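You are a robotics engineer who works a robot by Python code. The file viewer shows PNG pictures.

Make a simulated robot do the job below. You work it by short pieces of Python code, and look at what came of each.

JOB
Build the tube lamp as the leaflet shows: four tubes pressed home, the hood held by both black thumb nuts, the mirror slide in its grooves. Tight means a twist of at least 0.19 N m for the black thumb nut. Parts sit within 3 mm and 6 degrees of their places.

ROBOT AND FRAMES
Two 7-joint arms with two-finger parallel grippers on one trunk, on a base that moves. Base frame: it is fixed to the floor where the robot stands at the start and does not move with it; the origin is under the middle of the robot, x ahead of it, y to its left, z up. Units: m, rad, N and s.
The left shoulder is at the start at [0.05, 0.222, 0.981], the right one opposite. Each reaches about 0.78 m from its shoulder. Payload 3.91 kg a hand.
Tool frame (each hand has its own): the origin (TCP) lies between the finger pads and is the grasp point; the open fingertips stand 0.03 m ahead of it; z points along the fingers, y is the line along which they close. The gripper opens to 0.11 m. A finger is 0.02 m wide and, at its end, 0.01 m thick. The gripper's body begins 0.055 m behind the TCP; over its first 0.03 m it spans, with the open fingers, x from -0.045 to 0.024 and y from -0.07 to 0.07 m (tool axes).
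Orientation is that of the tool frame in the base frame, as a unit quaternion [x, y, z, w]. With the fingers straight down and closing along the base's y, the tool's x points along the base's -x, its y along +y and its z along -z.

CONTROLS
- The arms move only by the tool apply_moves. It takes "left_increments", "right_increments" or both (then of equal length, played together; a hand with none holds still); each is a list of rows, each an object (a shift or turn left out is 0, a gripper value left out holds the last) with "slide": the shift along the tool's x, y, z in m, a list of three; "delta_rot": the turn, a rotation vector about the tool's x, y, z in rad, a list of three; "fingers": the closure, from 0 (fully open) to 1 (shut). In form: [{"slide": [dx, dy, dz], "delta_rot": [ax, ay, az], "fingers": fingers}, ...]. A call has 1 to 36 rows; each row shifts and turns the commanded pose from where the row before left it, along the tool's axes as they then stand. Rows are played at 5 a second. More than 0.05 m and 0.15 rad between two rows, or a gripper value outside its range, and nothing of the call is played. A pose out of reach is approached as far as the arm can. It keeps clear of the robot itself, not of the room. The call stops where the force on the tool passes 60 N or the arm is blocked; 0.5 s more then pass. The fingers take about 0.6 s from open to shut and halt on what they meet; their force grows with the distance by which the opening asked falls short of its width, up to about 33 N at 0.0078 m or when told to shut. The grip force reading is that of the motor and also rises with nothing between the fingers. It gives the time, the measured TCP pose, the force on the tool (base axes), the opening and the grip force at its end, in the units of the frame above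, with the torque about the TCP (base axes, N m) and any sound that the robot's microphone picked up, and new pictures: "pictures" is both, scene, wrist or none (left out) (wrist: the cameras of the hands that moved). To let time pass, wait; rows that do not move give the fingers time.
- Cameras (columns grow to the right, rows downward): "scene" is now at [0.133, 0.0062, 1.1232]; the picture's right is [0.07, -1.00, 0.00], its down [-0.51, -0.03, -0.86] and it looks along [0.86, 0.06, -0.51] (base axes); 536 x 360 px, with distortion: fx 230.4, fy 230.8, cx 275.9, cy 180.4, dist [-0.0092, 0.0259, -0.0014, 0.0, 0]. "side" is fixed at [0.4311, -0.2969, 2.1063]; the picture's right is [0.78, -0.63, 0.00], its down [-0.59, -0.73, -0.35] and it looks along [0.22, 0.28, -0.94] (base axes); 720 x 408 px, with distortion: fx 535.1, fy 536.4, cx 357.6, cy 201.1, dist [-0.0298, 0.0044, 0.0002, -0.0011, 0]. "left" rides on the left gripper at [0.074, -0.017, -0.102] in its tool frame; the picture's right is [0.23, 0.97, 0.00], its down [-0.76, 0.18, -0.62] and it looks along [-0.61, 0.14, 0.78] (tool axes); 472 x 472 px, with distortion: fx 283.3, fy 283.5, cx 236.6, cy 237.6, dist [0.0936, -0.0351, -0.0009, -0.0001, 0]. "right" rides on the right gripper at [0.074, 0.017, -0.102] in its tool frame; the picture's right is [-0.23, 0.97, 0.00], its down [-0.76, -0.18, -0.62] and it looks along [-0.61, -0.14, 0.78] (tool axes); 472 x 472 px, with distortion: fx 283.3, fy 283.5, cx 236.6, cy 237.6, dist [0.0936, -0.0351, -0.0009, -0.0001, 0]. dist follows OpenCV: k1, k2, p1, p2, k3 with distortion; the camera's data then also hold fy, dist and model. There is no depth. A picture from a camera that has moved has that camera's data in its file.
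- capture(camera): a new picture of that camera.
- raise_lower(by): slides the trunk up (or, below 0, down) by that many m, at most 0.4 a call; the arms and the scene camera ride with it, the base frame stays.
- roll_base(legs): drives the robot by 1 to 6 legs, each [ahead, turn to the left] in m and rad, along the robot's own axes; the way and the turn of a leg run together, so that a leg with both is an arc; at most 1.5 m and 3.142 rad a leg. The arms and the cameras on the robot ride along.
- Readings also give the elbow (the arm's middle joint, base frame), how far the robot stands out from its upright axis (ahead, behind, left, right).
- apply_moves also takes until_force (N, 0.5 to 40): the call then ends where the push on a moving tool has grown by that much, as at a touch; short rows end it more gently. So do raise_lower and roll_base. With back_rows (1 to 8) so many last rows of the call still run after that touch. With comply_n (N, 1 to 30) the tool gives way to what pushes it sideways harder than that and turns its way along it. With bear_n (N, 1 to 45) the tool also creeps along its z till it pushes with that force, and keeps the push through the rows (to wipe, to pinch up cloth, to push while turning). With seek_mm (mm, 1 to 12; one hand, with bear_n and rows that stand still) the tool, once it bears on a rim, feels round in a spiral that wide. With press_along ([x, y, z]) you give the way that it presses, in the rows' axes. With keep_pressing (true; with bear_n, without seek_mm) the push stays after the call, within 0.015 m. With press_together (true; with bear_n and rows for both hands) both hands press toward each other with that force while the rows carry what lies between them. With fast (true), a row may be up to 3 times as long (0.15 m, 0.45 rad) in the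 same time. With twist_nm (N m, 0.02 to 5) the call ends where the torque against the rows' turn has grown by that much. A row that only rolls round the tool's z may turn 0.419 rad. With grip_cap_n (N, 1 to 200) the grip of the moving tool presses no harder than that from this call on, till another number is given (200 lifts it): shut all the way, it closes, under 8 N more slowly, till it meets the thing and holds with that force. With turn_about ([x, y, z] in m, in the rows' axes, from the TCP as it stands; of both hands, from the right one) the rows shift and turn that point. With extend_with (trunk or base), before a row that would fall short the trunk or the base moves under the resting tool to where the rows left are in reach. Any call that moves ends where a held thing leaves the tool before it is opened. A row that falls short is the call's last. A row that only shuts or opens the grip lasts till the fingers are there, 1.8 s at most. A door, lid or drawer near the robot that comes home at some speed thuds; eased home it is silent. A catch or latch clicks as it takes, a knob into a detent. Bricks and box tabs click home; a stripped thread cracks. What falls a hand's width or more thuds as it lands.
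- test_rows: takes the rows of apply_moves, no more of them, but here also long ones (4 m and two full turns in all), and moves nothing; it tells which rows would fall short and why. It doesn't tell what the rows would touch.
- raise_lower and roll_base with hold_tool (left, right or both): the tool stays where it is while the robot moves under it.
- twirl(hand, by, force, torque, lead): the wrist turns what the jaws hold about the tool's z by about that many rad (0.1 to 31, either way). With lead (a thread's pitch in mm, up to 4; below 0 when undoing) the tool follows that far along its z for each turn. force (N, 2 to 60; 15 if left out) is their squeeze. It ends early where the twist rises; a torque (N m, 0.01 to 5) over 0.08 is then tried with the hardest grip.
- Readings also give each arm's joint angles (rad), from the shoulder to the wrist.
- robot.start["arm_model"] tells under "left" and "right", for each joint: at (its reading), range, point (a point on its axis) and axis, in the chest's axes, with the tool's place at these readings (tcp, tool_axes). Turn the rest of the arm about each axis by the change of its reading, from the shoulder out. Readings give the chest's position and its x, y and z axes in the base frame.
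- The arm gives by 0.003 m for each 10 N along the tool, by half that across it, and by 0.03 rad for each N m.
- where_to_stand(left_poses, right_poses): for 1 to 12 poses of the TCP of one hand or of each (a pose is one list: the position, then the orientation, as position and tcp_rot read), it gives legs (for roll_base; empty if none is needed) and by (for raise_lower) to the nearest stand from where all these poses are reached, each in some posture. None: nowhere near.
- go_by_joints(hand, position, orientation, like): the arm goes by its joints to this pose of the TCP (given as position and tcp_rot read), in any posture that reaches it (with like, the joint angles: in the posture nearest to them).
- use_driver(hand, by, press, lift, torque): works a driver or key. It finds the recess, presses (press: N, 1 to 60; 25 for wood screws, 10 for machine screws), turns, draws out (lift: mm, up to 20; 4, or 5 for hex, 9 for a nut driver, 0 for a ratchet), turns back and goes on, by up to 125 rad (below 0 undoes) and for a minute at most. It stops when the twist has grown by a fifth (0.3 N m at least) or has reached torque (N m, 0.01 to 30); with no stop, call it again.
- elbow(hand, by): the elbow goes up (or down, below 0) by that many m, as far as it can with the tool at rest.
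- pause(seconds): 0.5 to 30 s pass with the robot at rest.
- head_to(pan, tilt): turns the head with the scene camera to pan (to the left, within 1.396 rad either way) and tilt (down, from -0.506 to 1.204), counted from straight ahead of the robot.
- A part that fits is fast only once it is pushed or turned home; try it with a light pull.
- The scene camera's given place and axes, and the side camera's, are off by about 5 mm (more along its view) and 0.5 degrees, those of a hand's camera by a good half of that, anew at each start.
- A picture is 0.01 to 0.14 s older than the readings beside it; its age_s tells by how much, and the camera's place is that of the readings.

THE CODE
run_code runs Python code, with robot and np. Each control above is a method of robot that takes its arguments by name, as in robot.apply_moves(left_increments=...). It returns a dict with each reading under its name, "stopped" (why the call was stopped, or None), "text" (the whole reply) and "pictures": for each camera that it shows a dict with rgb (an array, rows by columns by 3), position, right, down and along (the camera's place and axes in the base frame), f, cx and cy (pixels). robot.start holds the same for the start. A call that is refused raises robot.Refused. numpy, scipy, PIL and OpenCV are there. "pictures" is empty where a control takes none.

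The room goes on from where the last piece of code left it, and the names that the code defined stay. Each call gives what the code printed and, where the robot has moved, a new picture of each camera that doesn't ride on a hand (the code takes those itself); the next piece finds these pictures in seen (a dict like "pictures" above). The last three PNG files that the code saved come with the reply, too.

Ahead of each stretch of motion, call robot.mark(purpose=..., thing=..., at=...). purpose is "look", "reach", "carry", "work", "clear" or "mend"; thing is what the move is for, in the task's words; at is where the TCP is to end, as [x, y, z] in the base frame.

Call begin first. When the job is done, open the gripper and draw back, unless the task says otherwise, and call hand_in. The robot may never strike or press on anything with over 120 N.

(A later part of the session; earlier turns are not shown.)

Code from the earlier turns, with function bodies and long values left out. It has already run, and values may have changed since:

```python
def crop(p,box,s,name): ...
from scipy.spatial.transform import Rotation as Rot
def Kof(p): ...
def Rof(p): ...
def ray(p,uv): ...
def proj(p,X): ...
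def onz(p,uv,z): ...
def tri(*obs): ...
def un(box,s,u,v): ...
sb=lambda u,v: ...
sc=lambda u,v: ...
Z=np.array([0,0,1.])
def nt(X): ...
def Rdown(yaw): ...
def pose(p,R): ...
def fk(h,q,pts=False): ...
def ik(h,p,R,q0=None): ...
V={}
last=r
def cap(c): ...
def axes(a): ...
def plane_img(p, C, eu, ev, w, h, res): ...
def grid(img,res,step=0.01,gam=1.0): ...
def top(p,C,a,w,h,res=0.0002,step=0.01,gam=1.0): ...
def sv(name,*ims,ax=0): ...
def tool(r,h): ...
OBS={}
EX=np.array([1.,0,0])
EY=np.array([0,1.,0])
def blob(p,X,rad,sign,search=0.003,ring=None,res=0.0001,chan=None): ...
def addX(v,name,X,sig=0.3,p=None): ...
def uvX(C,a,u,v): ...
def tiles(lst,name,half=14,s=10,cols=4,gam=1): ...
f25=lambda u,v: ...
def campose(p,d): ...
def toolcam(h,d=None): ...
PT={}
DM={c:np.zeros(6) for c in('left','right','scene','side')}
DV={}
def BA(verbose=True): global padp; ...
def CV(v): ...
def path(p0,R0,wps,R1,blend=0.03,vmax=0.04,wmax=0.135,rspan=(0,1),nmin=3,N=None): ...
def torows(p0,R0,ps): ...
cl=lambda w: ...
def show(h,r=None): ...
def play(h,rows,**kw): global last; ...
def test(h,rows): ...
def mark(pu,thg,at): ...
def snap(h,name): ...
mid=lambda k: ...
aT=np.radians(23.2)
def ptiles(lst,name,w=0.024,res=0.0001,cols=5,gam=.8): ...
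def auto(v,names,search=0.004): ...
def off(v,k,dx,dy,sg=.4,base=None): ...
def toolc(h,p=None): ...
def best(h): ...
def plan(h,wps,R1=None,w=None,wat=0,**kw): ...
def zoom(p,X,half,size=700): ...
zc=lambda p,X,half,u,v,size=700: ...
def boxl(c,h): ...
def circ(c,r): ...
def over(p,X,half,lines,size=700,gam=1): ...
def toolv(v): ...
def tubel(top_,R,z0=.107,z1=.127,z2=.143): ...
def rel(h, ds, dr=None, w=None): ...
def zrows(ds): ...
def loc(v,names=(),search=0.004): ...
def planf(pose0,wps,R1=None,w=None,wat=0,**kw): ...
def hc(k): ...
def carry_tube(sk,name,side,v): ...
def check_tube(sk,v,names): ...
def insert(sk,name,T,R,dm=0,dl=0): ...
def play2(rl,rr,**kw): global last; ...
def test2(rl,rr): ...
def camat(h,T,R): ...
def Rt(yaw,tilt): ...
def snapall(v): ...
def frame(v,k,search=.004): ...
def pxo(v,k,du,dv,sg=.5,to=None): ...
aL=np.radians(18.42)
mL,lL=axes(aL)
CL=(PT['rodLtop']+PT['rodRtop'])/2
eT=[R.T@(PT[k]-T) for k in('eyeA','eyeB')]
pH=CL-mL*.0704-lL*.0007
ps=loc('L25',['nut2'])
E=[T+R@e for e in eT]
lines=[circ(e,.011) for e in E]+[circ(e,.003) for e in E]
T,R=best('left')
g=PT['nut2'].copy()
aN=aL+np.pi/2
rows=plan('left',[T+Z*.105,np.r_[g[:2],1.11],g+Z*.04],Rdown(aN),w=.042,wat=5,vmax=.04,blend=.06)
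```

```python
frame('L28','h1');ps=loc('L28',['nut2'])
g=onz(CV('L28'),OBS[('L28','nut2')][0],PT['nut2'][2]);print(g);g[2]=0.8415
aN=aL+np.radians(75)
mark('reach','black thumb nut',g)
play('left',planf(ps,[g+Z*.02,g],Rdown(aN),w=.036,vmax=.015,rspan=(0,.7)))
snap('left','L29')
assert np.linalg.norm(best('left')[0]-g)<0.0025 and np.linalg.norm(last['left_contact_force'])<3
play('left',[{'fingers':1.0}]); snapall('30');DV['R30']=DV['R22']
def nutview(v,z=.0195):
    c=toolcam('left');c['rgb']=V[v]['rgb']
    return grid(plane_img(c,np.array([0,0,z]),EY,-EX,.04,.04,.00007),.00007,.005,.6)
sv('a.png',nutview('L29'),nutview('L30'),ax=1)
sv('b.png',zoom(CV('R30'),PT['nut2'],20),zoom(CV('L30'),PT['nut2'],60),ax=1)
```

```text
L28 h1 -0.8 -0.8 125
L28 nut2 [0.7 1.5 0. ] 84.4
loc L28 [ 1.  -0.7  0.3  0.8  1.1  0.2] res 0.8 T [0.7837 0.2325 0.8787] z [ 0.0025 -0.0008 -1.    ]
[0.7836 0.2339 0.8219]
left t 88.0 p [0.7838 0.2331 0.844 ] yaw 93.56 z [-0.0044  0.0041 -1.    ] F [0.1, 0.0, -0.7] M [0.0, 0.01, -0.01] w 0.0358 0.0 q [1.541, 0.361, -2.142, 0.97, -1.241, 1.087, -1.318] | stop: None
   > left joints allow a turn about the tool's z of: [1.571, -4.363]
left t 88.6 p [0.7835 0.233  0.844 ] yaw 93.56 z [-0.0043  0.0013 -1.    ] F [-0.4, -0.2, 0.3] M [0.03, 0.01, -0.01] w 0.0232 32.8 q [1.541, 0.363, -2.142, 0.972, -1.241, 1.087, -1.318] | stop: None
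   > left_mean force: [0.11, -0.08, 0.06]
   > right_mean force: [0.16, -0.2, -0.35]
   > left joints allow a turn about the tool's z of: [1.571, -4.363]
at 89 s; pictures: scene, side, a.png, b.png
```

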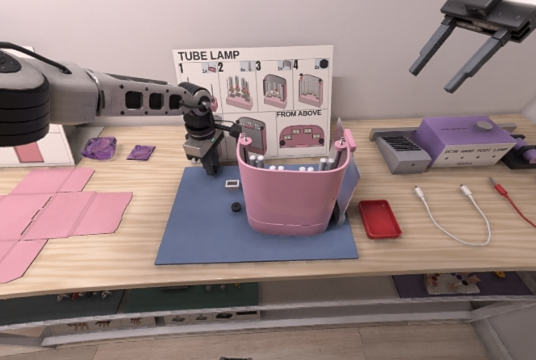

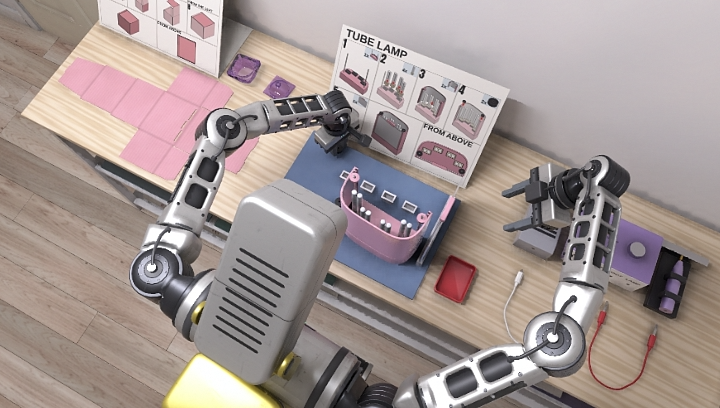

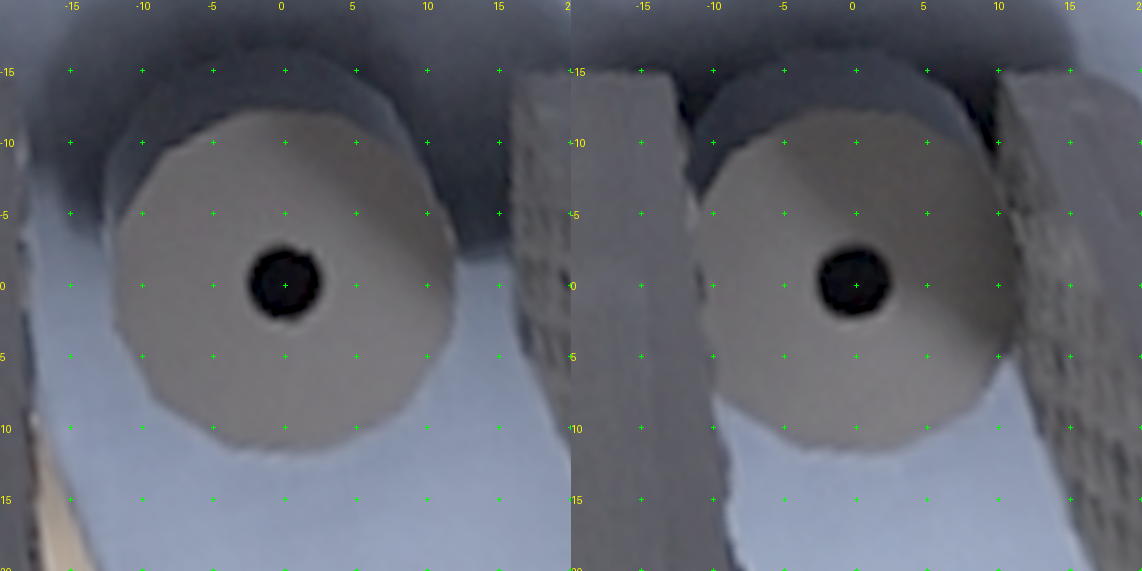

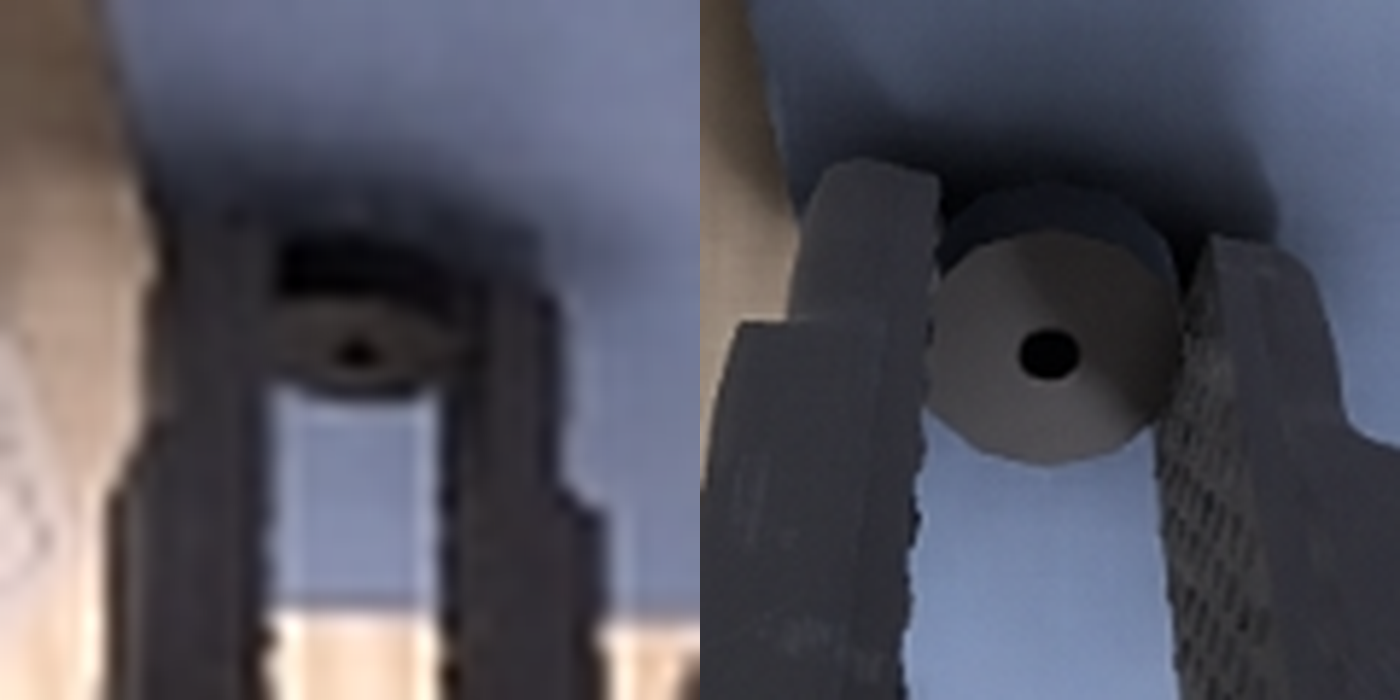

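```python
T,R=best('left')
rR=PT['rodRtop']; a=np.r_[rR[:2],1.080]
rows=planf((T,R),[T+Z*.16,np.r_[T[:2]*.72+rR[:2]*.28,1.125],np.r_[rR[:2],1.125],a],[0,0,np.radians(178)],vmax=.04,wmax=.145,blend=.06,rspan=(.12,.97))
test('left',rows)
mark('carry','black thumb nut',np.r_[rR[:2],1.066])
play('left',rows); snapall('31');DV['R31']=DV['R22']
crop(V['L31'],(0,0,472,340),2.5,'a.png')
T,R=best('left');print(T,R[:,2])
def nutl(c): return [circ(c,.012),circ(c,.0026),circ(c-Z*.011,.012)]
lines=nutl(np.r_[rR[:2],T[2]-.020])+[circ(rR,.0025),circ(np.r_[rR[:2],1.024],.011)]
sv('b.png',over(CV('L31'),rR,50,lines),over(CV('R31'),rR+Z*.01,30,lines),ax=1)
sv('c.png',over(CV('sc31'),rR+Z*.01,20,lines,571),nutview('L31'),ax=1)
```

```text
28 every row is in reach
left t 94.6 p [ 0.7666 -0.0913  1.0801] yaw -88.38 z [ 0.0071 -0.0041 -1.    ] F [0.4, 0.1, 0.0] M [-0.02, 0.0, 0.01] w 0.0232 33.2 q [2.152, -0.206, -2.094, 1.162, -0.766, 1.299, 2.351] | stop: None
   > left joints allow a turn about the tool's z of: [5.411, -0.698]
[ 0.7663 -0.0914  1.08  ] [ 0.0078 -0.0051 -1.    ]
at 95 s; pictures: scene, side, a.png, b.png, c.png
```

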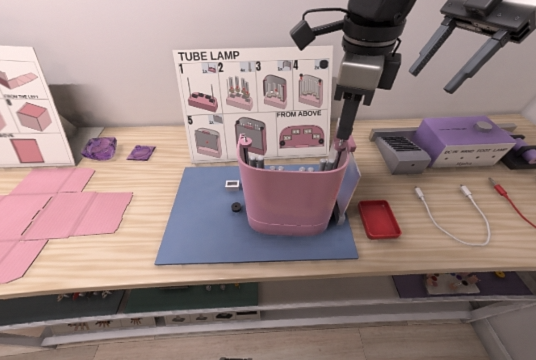

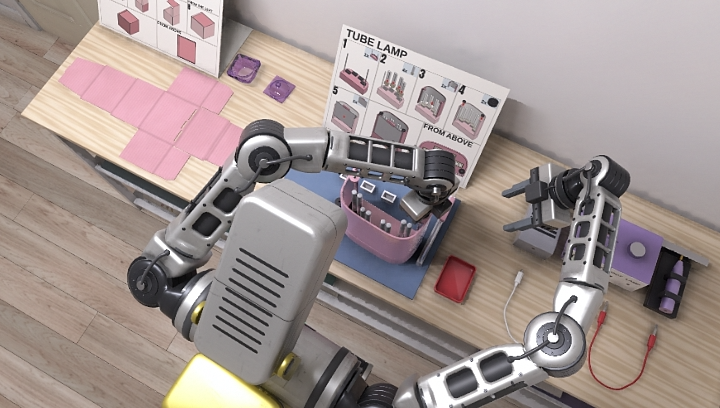

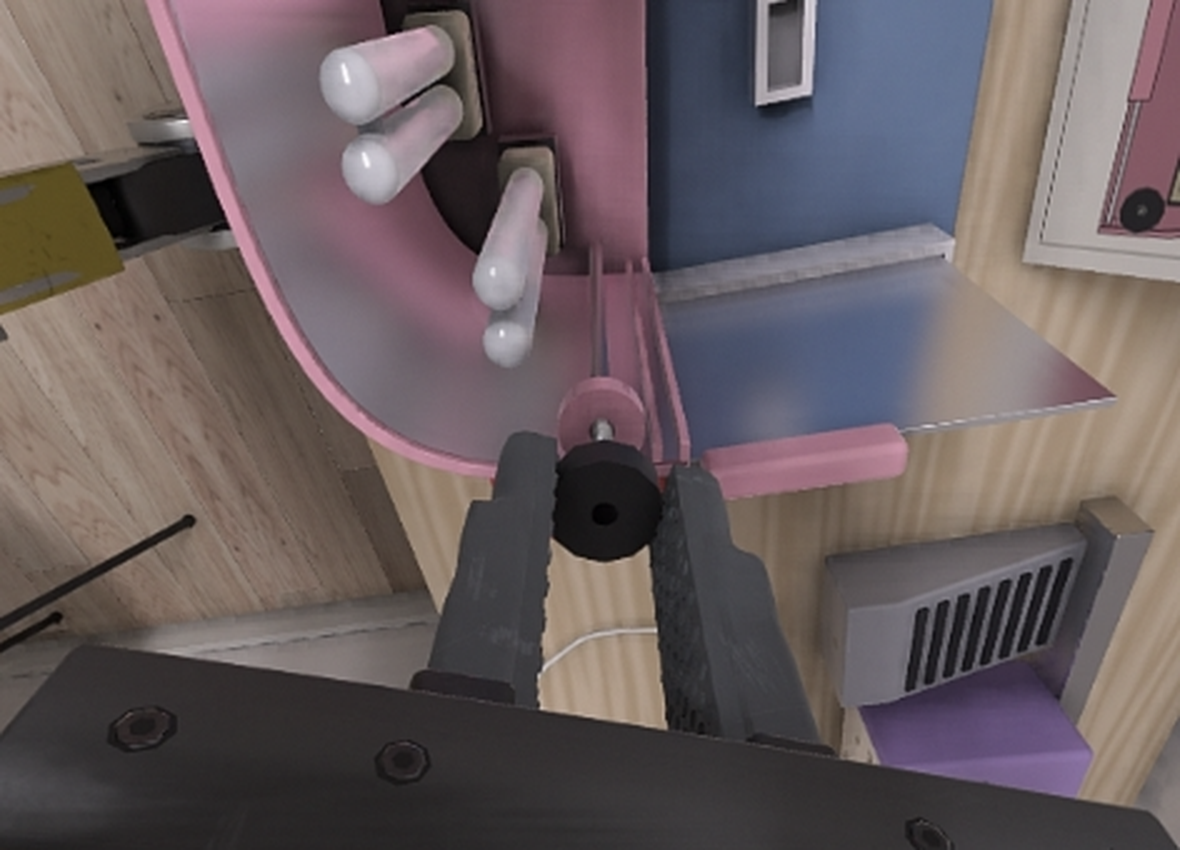

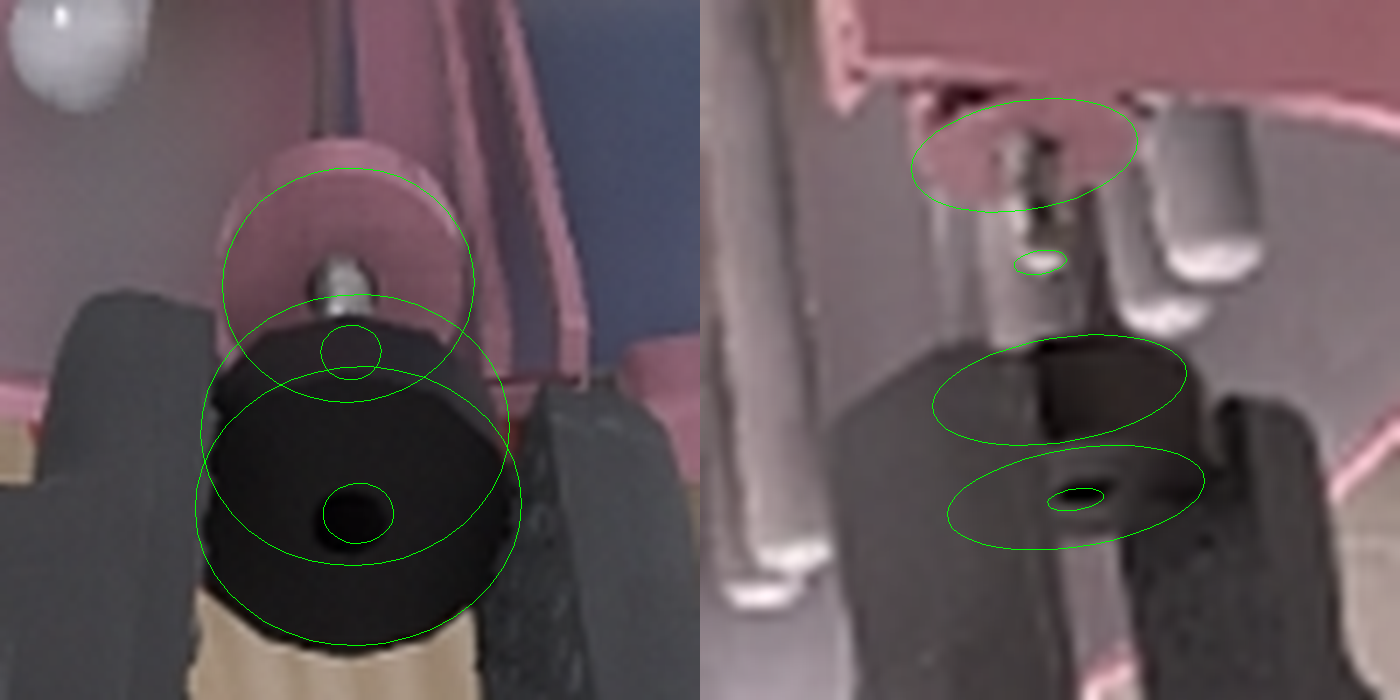

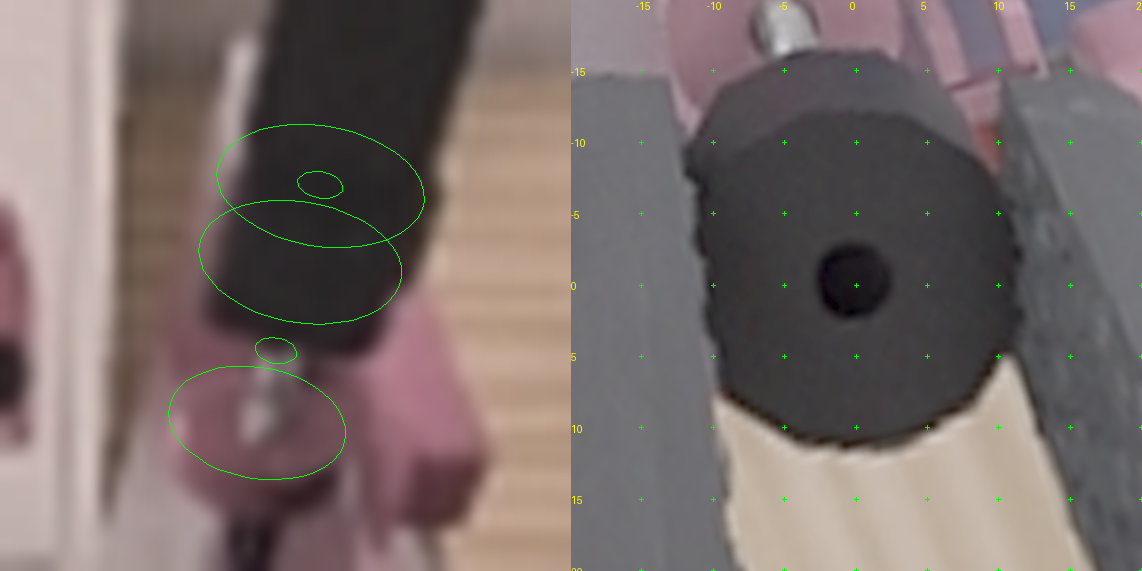

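```python
T,R=best('left')
yaw=np.arctan2(-R[1,0],-R[0,0])
zs=[1.076,1.072,1.069]+list(np.arange(1.067,1.051,-.002))
mark('carry','black thumb nut',np.r_[rR[:2],1.064])
play('left',torows(T,R,[(np.r_[rR[0],rR[1]-.0002,z],Rdown(yaw)) for z in zs]),until_force=4)
print(toolc('left')[0])
def nutlook(v,rod):
    snapall(v);DV['R'+v]=DV['R22']
    T,R=best('left')
    lines=nutl(np.r_[rod[:2],T[2]-.020])+[circ(np.r_[rod[:2],1.024],.011)]
    sv('b.png',over(CV('L'+v),rod,50,lines,gam=.6),over(CV('R'+v),rod,30 if rod[1]<0 else 20,lines,gam=.6),ax=1)
nutlook('32',rR)
```

```text
left t 97.1 p [ 0.7663 -0.0905  1.0604] yaw -88.54 z [-0.0042 -0.0015 -1.    ] F [-0.3, -0.4, 0.6] M [0.0, 0.0, -0.01] w 0.0231 32.8 q [2.119, -0.215, -2.115, 1.169, -0.78, 1.272, 2.354] | stop: stopped in row 10 (left hand): the force on the tool changed by as much as was asked; the commanded pose now lies on the row's line, as far along as the tool got
   > left joints allow a turn about the tool's z of: [5.411, -0.698]
[ 0.7666 -0.0901  1.0601]
at 97 s; pictures: scene, side, b.png
```

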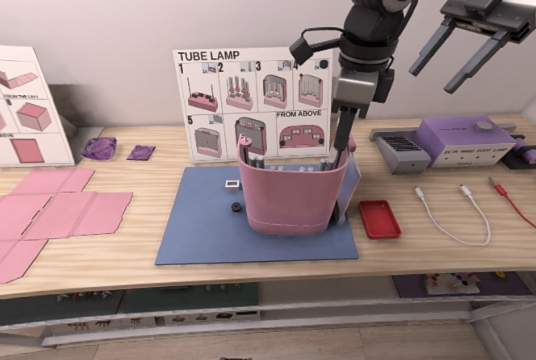

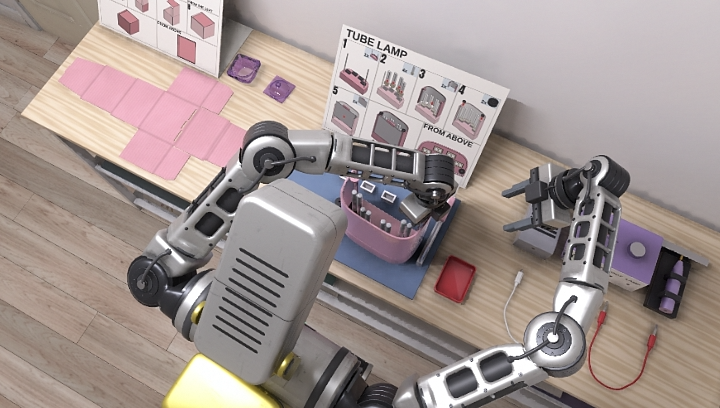

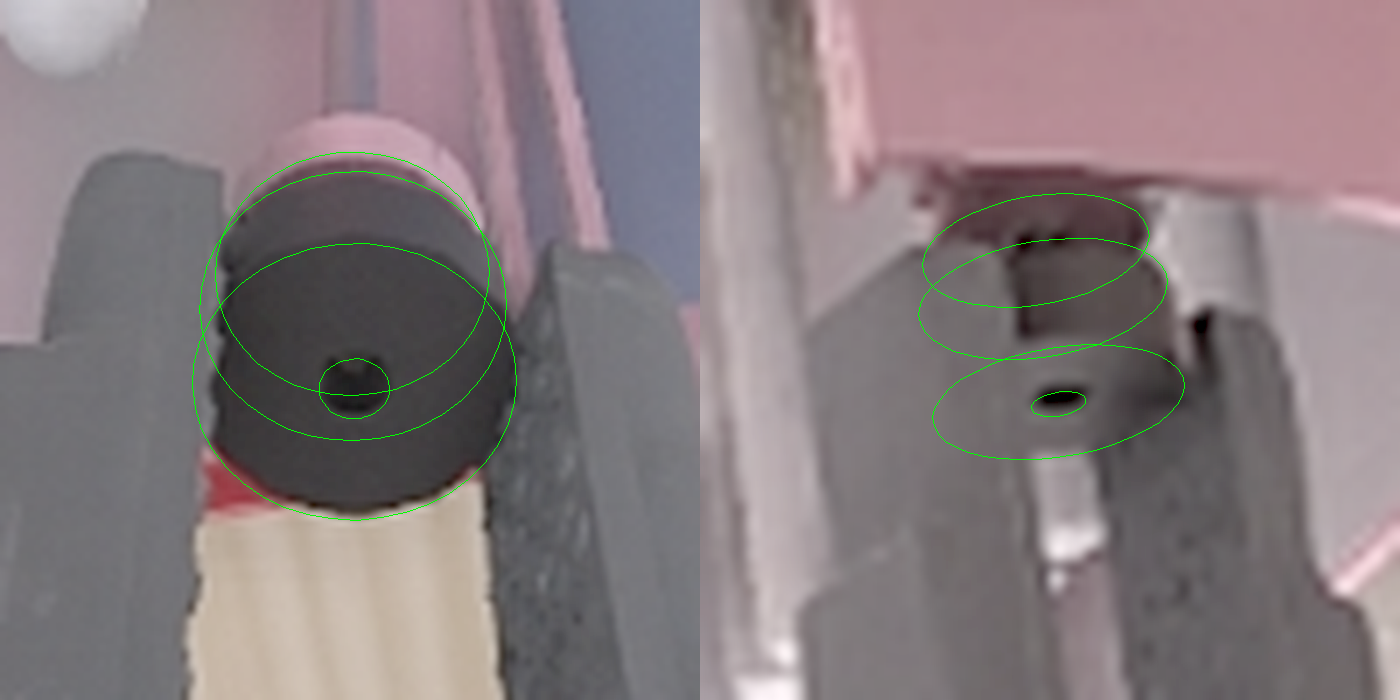

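```python
mark('work','black thumb nut',np.r_[rR[:2],1.055])
play('left',[{'delta_rot':[0,0,a]} for a in [.2,.35]+[.41]*11+[.2]],bear_n=3,twist_nm=.12)
print(toolc('left')[0]); nutlook('33',rR)
```

```text
left t 100.7 p [ 0.766  -0.0902  1.0598] yaw -30.02 z [ 0.0044  0.0009 -1.    ] F [1.9, -2.4, 2.5] M [-0.24, -0.04, -0.01] w 0.0222 32.9 q [1.756, -0.11, -1.587, 1.175, -1.389, 1.606, -2.724] | stop: None
   > left joints allow a turn about the tool's z of: [0.175, -5.934]
[ 0.7663 -0.0921  1.0589]
at 101 s; pictures: scene, side, b.png
```

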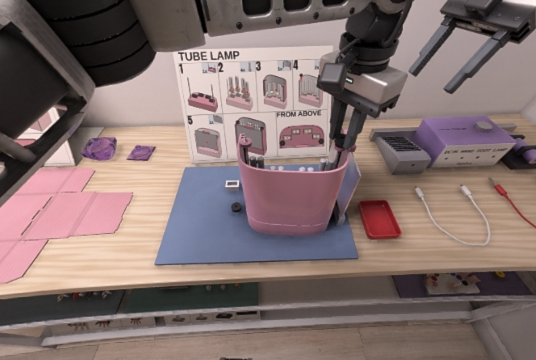

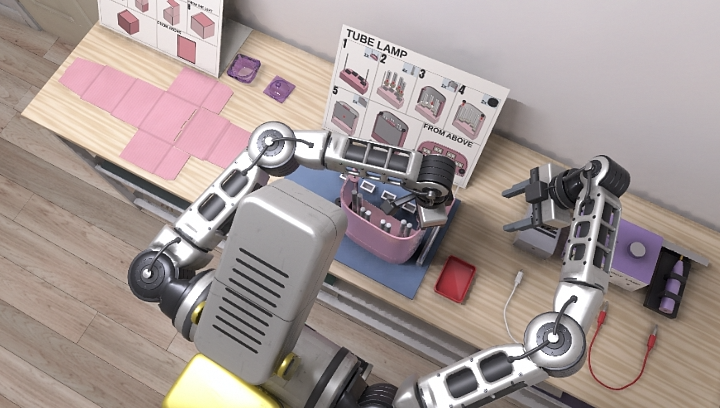

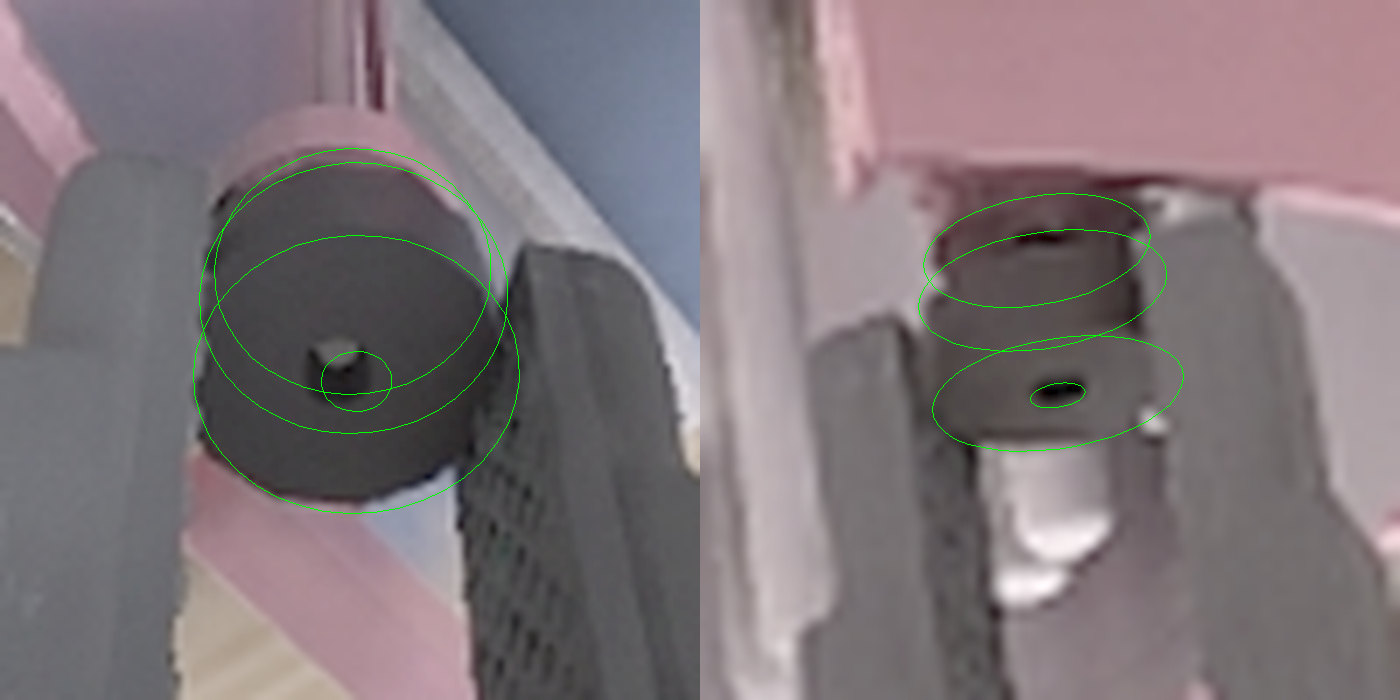

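```python
last=robot.twirl(hand='left',by=31,force=15,torque=0.26,lead=0.8); show('left')
print(toolc('left')[0]); nutlook('34',rR)
sv('a.png',zoom(CV('sc28'),CL-Z*.1,70,700),zoom(CV('sc34'),CL-Z*.1,70,700),ax=1)
```

```text
left t 153.8 p [ 0.7668 -0.0894  1.0586] yaw 75.37 z [ 0.005   0.0165 -0.9999] F [0.0, -0.2, 0.6] M [-0.02, 0.01, 0.02] w 0.0357 0.1 q [1.716, -0.117, -1.538, 1.173, -1.459, 1.653, -0.876] | stop: the twist at the wrist rose to the torque asked for
   > left_mean force: [-0.2, -0.2, 0.07]
   > right_mean force: [0.02, 0.02, -0.29]
   > fingers rolled: 20.089
   > strokes: 9
[ 0.7662 -0.0896  1.0577]
at 154 s; pictures: scene, side, b.png, a.png
```

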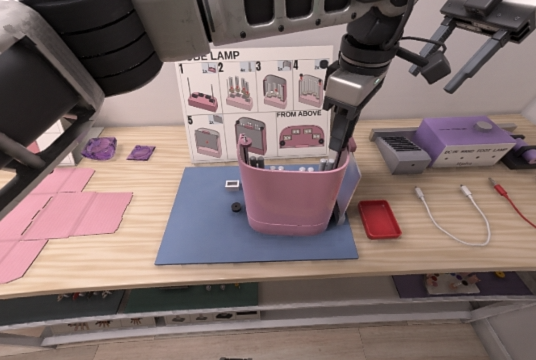

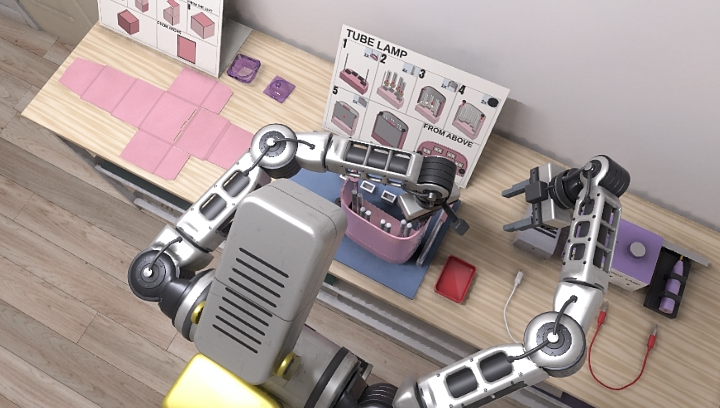

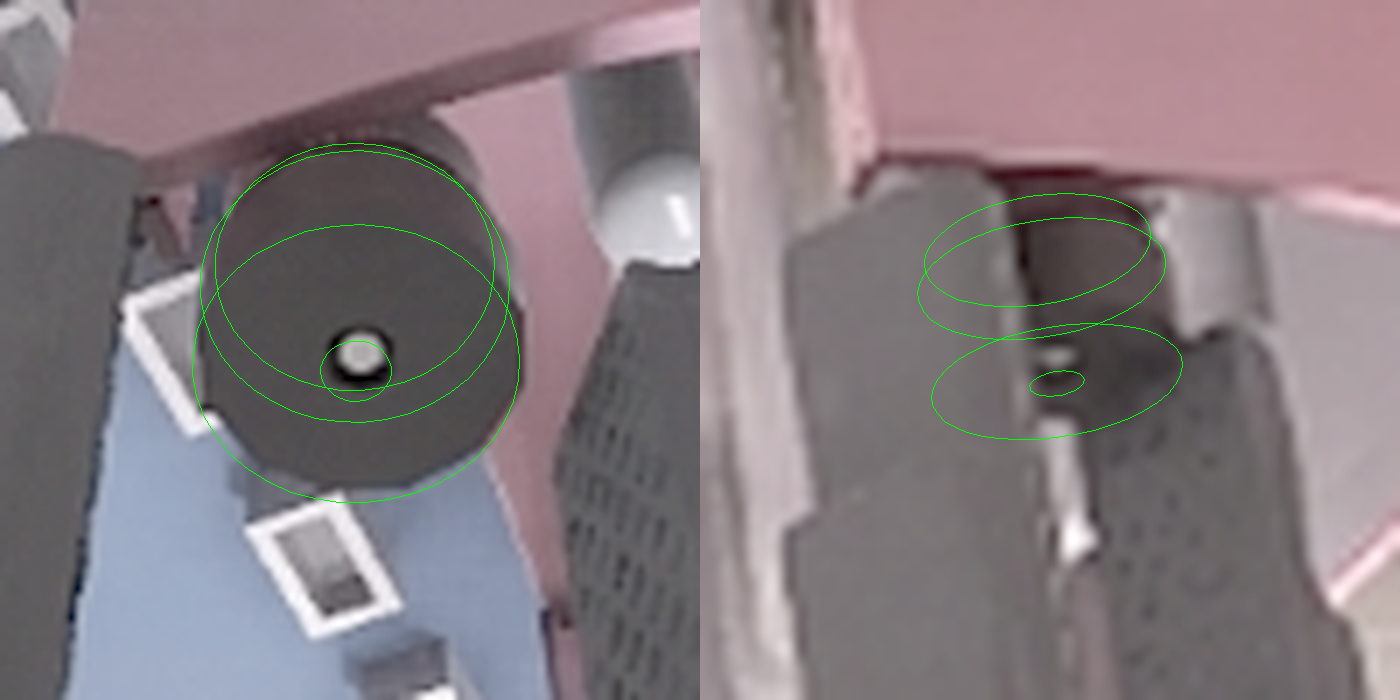

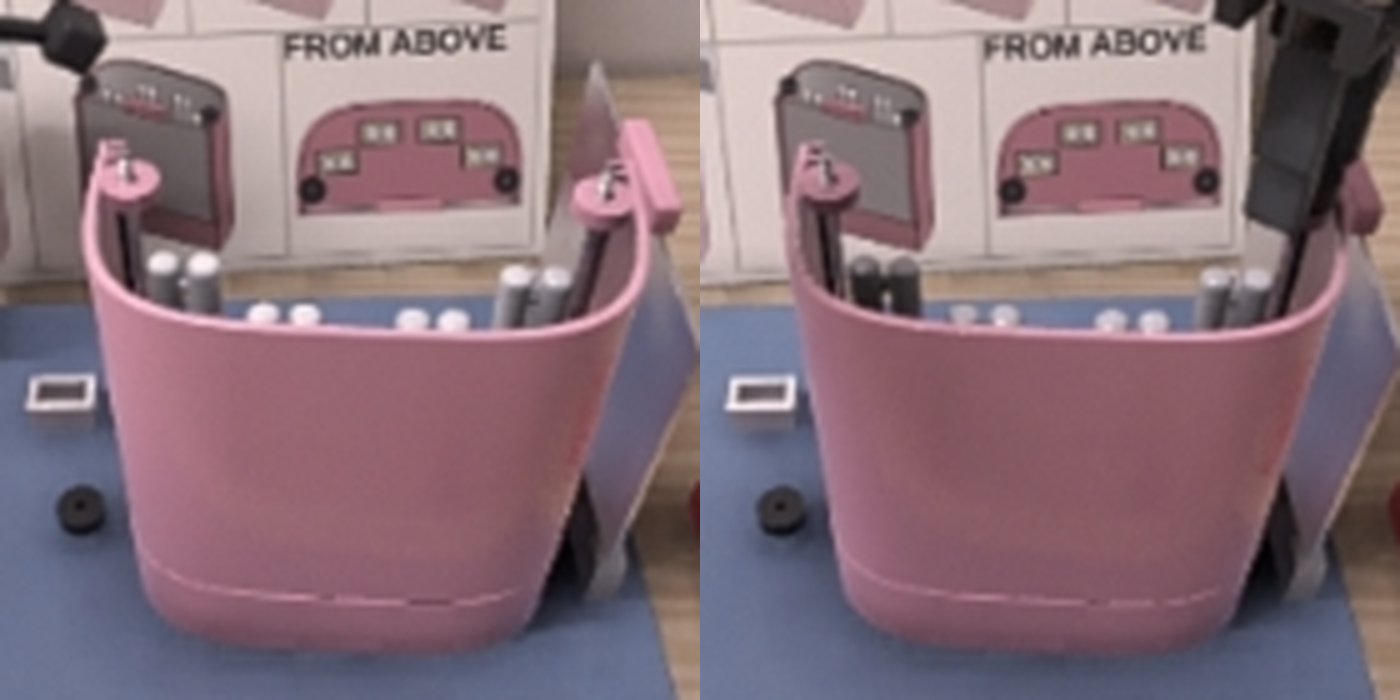

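```python
X,e=tri((CV('L34'),zc(CV('L34'),rR,50,360,357)),(CV('R34'),zc(CV('R34'),rR,30,356,356)));print('nut top',X,e)
T,R=best('left'); y0=np.arctan2(-R[1,0],-R[0,0])
nc=PT['nut1']-Z*.004
def path2(p0,R0,wps,Rfun,N,**kw):
    ps=path(p0,R0,wps,R0,N=N,**kw)
    w=np.minimum(1,np.minimum(np.arange(N)+1,np.arange(N)[::-1]+1)/3.); s=np.cumsum(w)/w.sum()
    e0=Rot.from_matrix(Rfun(0).T@R0).as_rotvec()
    return [(p,Rfun(u)@Rot.from_rotvec(e0*max(0,1-u*3)).as_matrix()) for (p,_),u in zip(ps,s)]
ramp=lambda u,a,b:float(np.clip((u-a)/(b-a),0,1))
tl=np.radians(21)
for yd in(297,290,267):
    y1=np.radians(yd); Rn=Rt(y1,tl); gN=nc-Rn[:,2]*.0255
    pre=gN-Rn[:,2]*.045
    Rf=lambda u:Rt(y0+(y1-y0)*ramp(u,.04,.85),tl*ramp(u,.55,.92))
    hi=gN+lL*.13;hi[2]=1.12; lo=gN+lL*.105;lo[2]=0.99
    rows=torows(T,R,path2(T,R,[np.r_[T[:2],1.12],hi,lo,pre],Rf,36,blend=.05))
    print(yd,max(np.linalg.norm(r['delta_rot']) for r in rows),max(np.linalg.norm(r['slide']) for r in rows)); test('left',rows)
```

```text
nut top [ 0.766  -0.0902  1.0351] [array([ 0.2, -0.5]), array([-0.2,  0.2])]
297 0.14348123339023897 0.018989963081239125
36 every row is in reach
290 0.13914052040135547 0.01898859162127635
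36 every row is in reach
267 0.12492534425396136 0.018991354859487938
36 every row is in reach
at 154 s; pictures: scene, side
```

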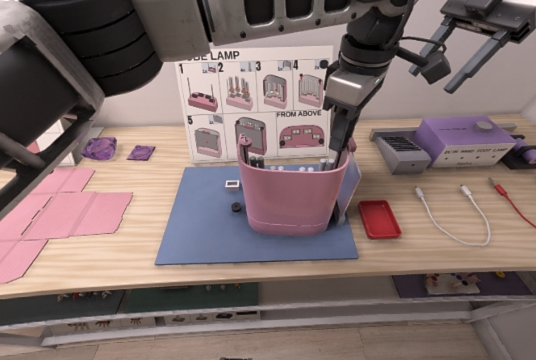

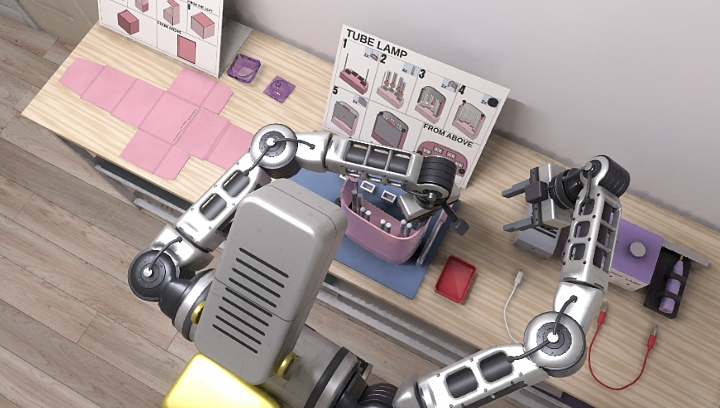

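```python
y1=np.radians(297); Rn=Rt(y1,tl); gN=nc-Rn[:,2]*.0255; pre=gN-Rn[:,2]*.04
Rf=lambda u:Rt(y0+(y1-y0)*ramp(u,.04,.88),tl*ramp(u,.45,.85))
hi=gN+lL*.07;hi[2]=1.11; lo=gN+lL*.06;lo[2]=0.95
ps_=path2(T,R,[np.r_[T[:2],1.11],hi,lo,pre],Rf,35,blend=.05)
body=np.array([[x,y,z] for x in(-.026,.024) for y in(-.06,.06) for z in(-.055,-.1)]+[[-.052,y,z] for y in(-.02,.02) for z in(-.055,-.12)]+[[.1,y,z] for y in(-.04,.005) for z in(-.085,-.13)]+[[x,y,.03] for x in(-.01,.01) for y in(-.03,.03)]+[[.05*np.cos(a),.05*np.sin(a),z] for a in np.arange(0,6.28,.5) for z in(-.13,-.17)])
def clr(p_,R_):
    W=p_+body@R_.T; return np.maximum((W-CL)@lL-.099,W[:,2]-1.036).min()
print([round(clr(*x),3) for x in ps_],clr(gN,Rn))
rows=torows(T,R,ps_); rows[3]['fingers']=cl(.038)
assert min(clr(*x) for x in ps_[3:])>.012
mark('reach','second black thumb nut',gN)
play('left',rows); snapall('35');DV['R35']=DV['R22']
crop(V['L35'],(0,0,472,340),2.5,'a.png')
sv('b.png',zoom(CV('R35'),rR,30),zoom(CV('sc35'),PT['nut1']+Z*.1,70),ax=1)
```

```text
[np.float64(-0.002), np.float64(0.009), np.float64(0.025), np.float64(0.037), np.float64(0.042), np.float64(0.044), np.float64(0.044), np.float64(0.044), np.float64(0.044), np.float64(0.044), np.float64(0.044), np.float64(0.044), np.float64(0.044), np.float64(0.044), np.float64(0.044), np.float64(0.044), np.float64(0.044), np.float64(0.043), np.float64(0.047), np.float64(0.061), np.float64(0.069), np.float64(0.072), np.float64(0.072), np.float64(0.059), np.float64(0.061), np.float64(0.062), np.float64(0.063), np.float64(0.064), np.float64(0.064), np.float64(0.056), np.float64(0.048), np.float64(0.04), np.float64(0.03), np.float64(0.024), np.float64(0.021)] 0.007102688243913843
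left t 161.1 p [0.6815 0.13   0.8814] yaw -63.13 z [ 0.1608 -0.3203 -0.9336] F [0.2, 0.1, -0.2] M [0.04, 0.0, 0.03] w 0.0388 0.0 q [1.463, 0.81, -1.848, 1.794, -1.541, 0.915, 2.625] | stop: None
   > left joints allow a turn about the tool's z of: [5.585, -0.349]
at 161 s; pictures: scene, side, a.png, b.png
```

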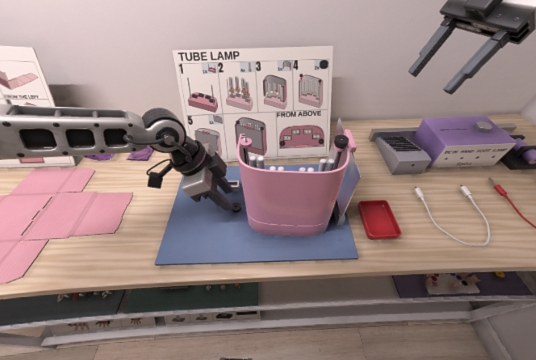

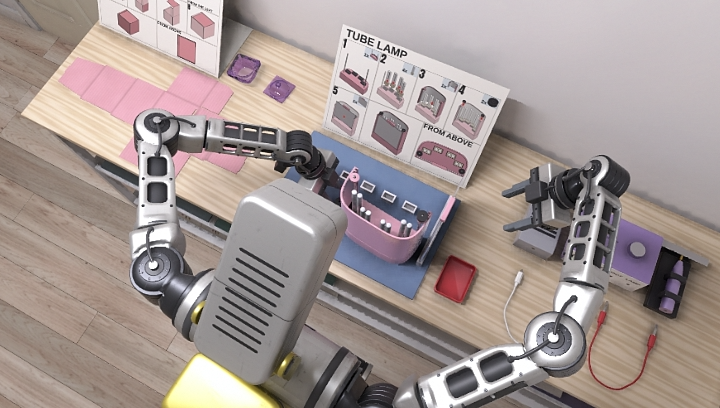

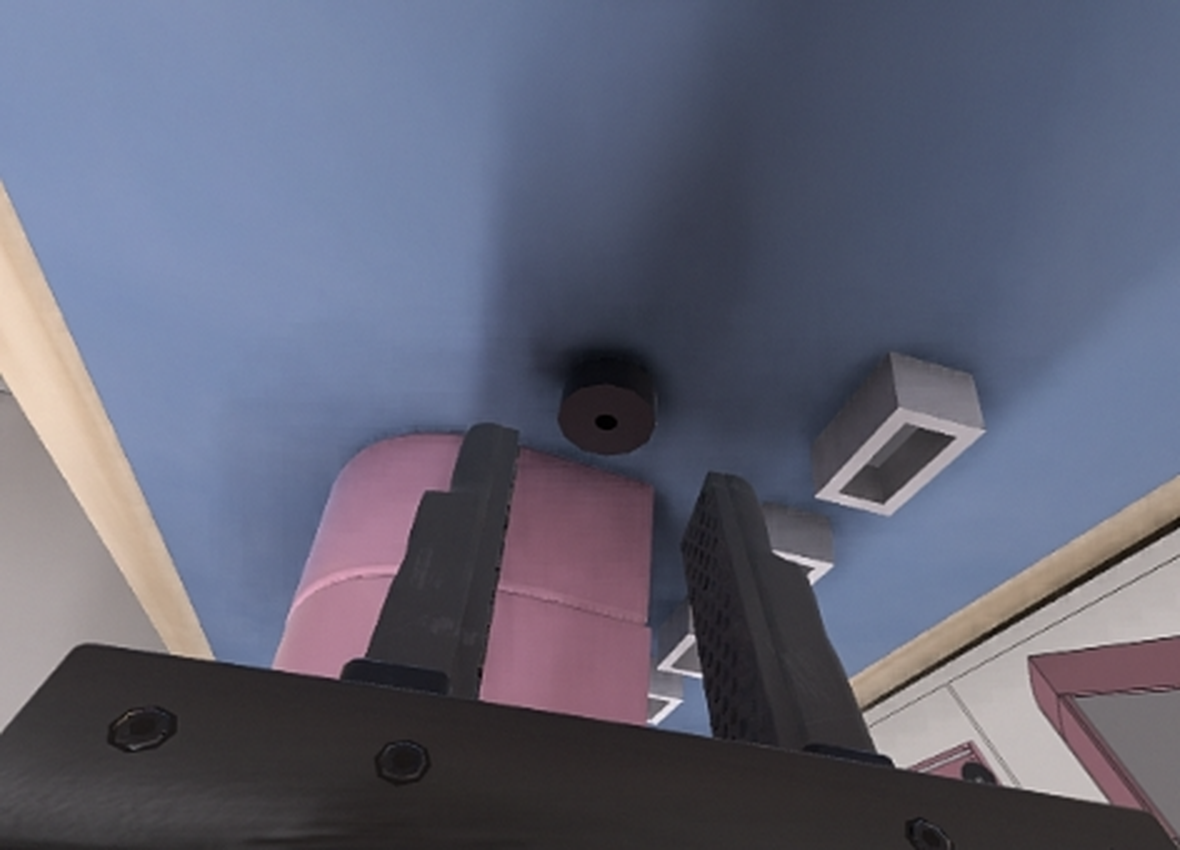

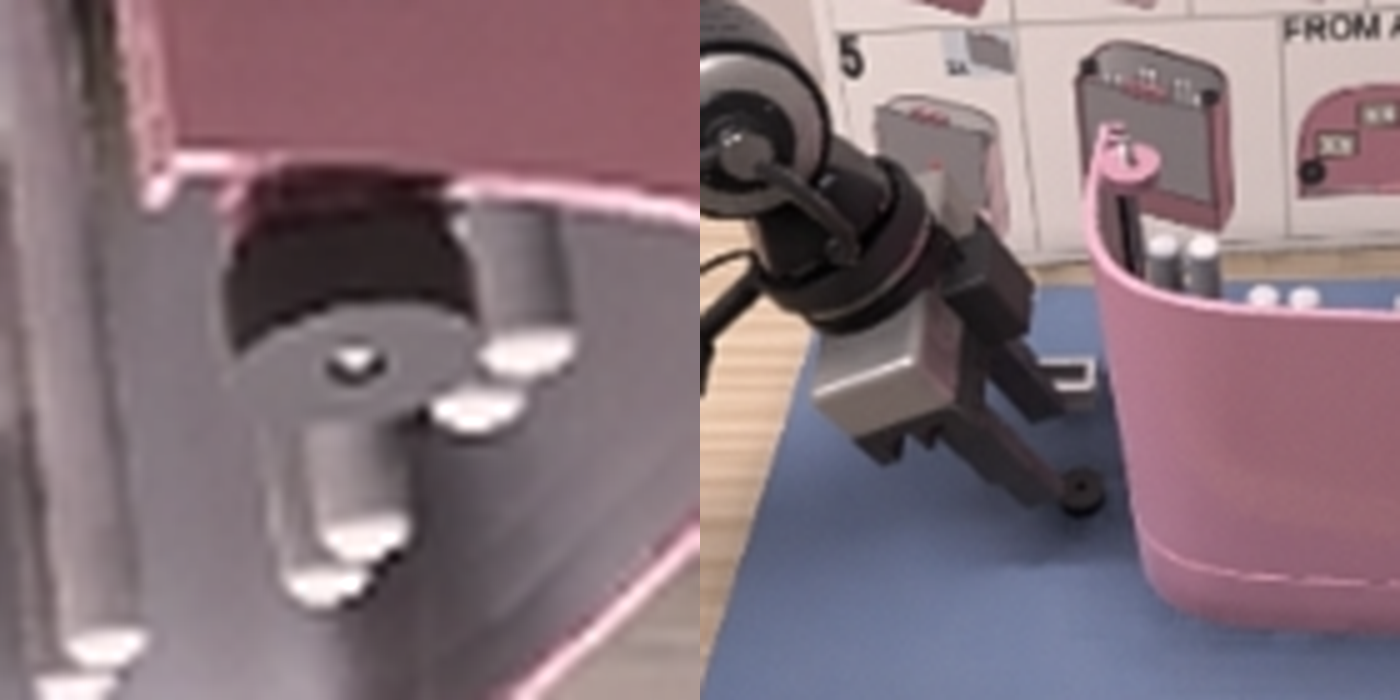

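```python
frame('L35','h1');ps=loc('L35',['nut1'])
c=PT['nut1']
sv('a.png',over(CV('L35'),c,35,[circ(c,.0121),circ(c-Z*.011,.0121),circ(c,.0026)],gam=.5),over(CV('L35'),PT['h1'],45,[PT['h1']+l@Rdown(aT).T for l in boxl([0,0,.008],[.0112,.0172,.008])],gam=.7),ax=1)
print(gN,ps[0],pre)
```

```text
L35 h1 -2.4 0.8 77
L35 nut1 [-1.6  2.4  0. ] 30.4
loc L35 [-0.3  1.3  0.6 -1.7 -0.5 -0.5] res 1.0 T [0.6824 0.1302 0.8799] z [ 0.161  -0.3242 -0.9322]
[0.6887 0.1192 0.8418] [0.6824 0.1302 0.8799] [0.6822 0.132  0.8792]
at 161 s; pictures: a.png
```

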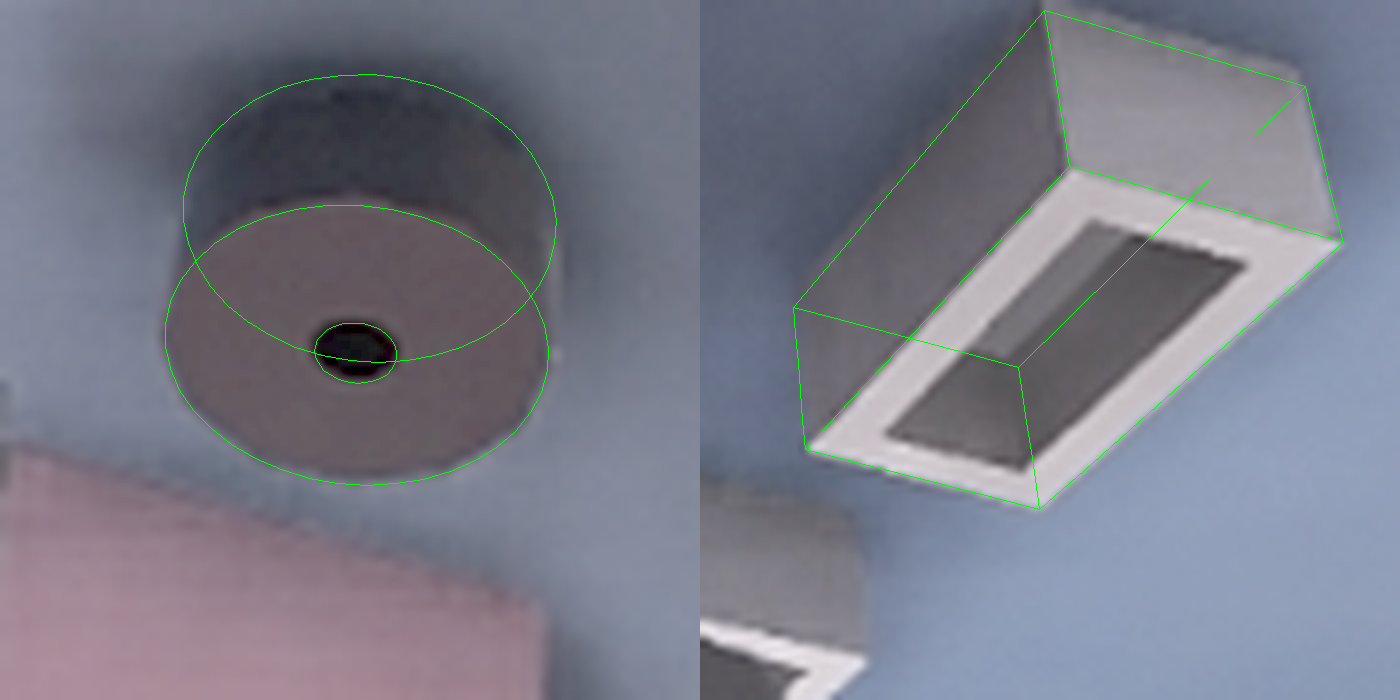

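```python
gN2=gN+Z*.0003+lL*.0003
mark('reach','second black thumb nut',gN2)
play('left',planf(ps,[gN2],Rn,w=.034,vmax=.012,rspan=(0,.5)),until_force=4)
snap('left','L36')
frame('L36','h1');ps=loc('L36',['nut1']);print(gN2)
sv('a.png',over(CV('L36'),c,60,[circ(c,.0121),circ(c,.0026)],gam=.5),zoom(campose(cap('scene'),DM['scene']+DV['sc2']),PT['nut1']+Z*.05,40),ax=1)
```

```text
left t 163.2 p [0.6894 0.1215 0.8413] yaw -63.13 z [ 0.1608 -0.3203 -0.9336] F [-0.2, 0.9, 0.5] M [-0.01, -0.02, -0.02] w 0.034 0.1 q [1.381, 0.738, -1.866, 1.71, -1.59, 0.848, 2.627] | stop: None
   > left joints allow a turn about the tool's z of: [5.585, -0.349]
L36 h1 -0.6 -0.2 81
L36 nut1 [-0.8  1.   0. ] 27.9
loc L36 [-0.1  0.4  0.7 -0.5 -0.3 -1.3] res 1.3 T [0.6897 0.1198 0.8413] z [ 0.1598 -0.3226 -0.933 ]
[0.6886 0.1195 0.8421]
at 163 s; pictures: scene, side, a.png
```

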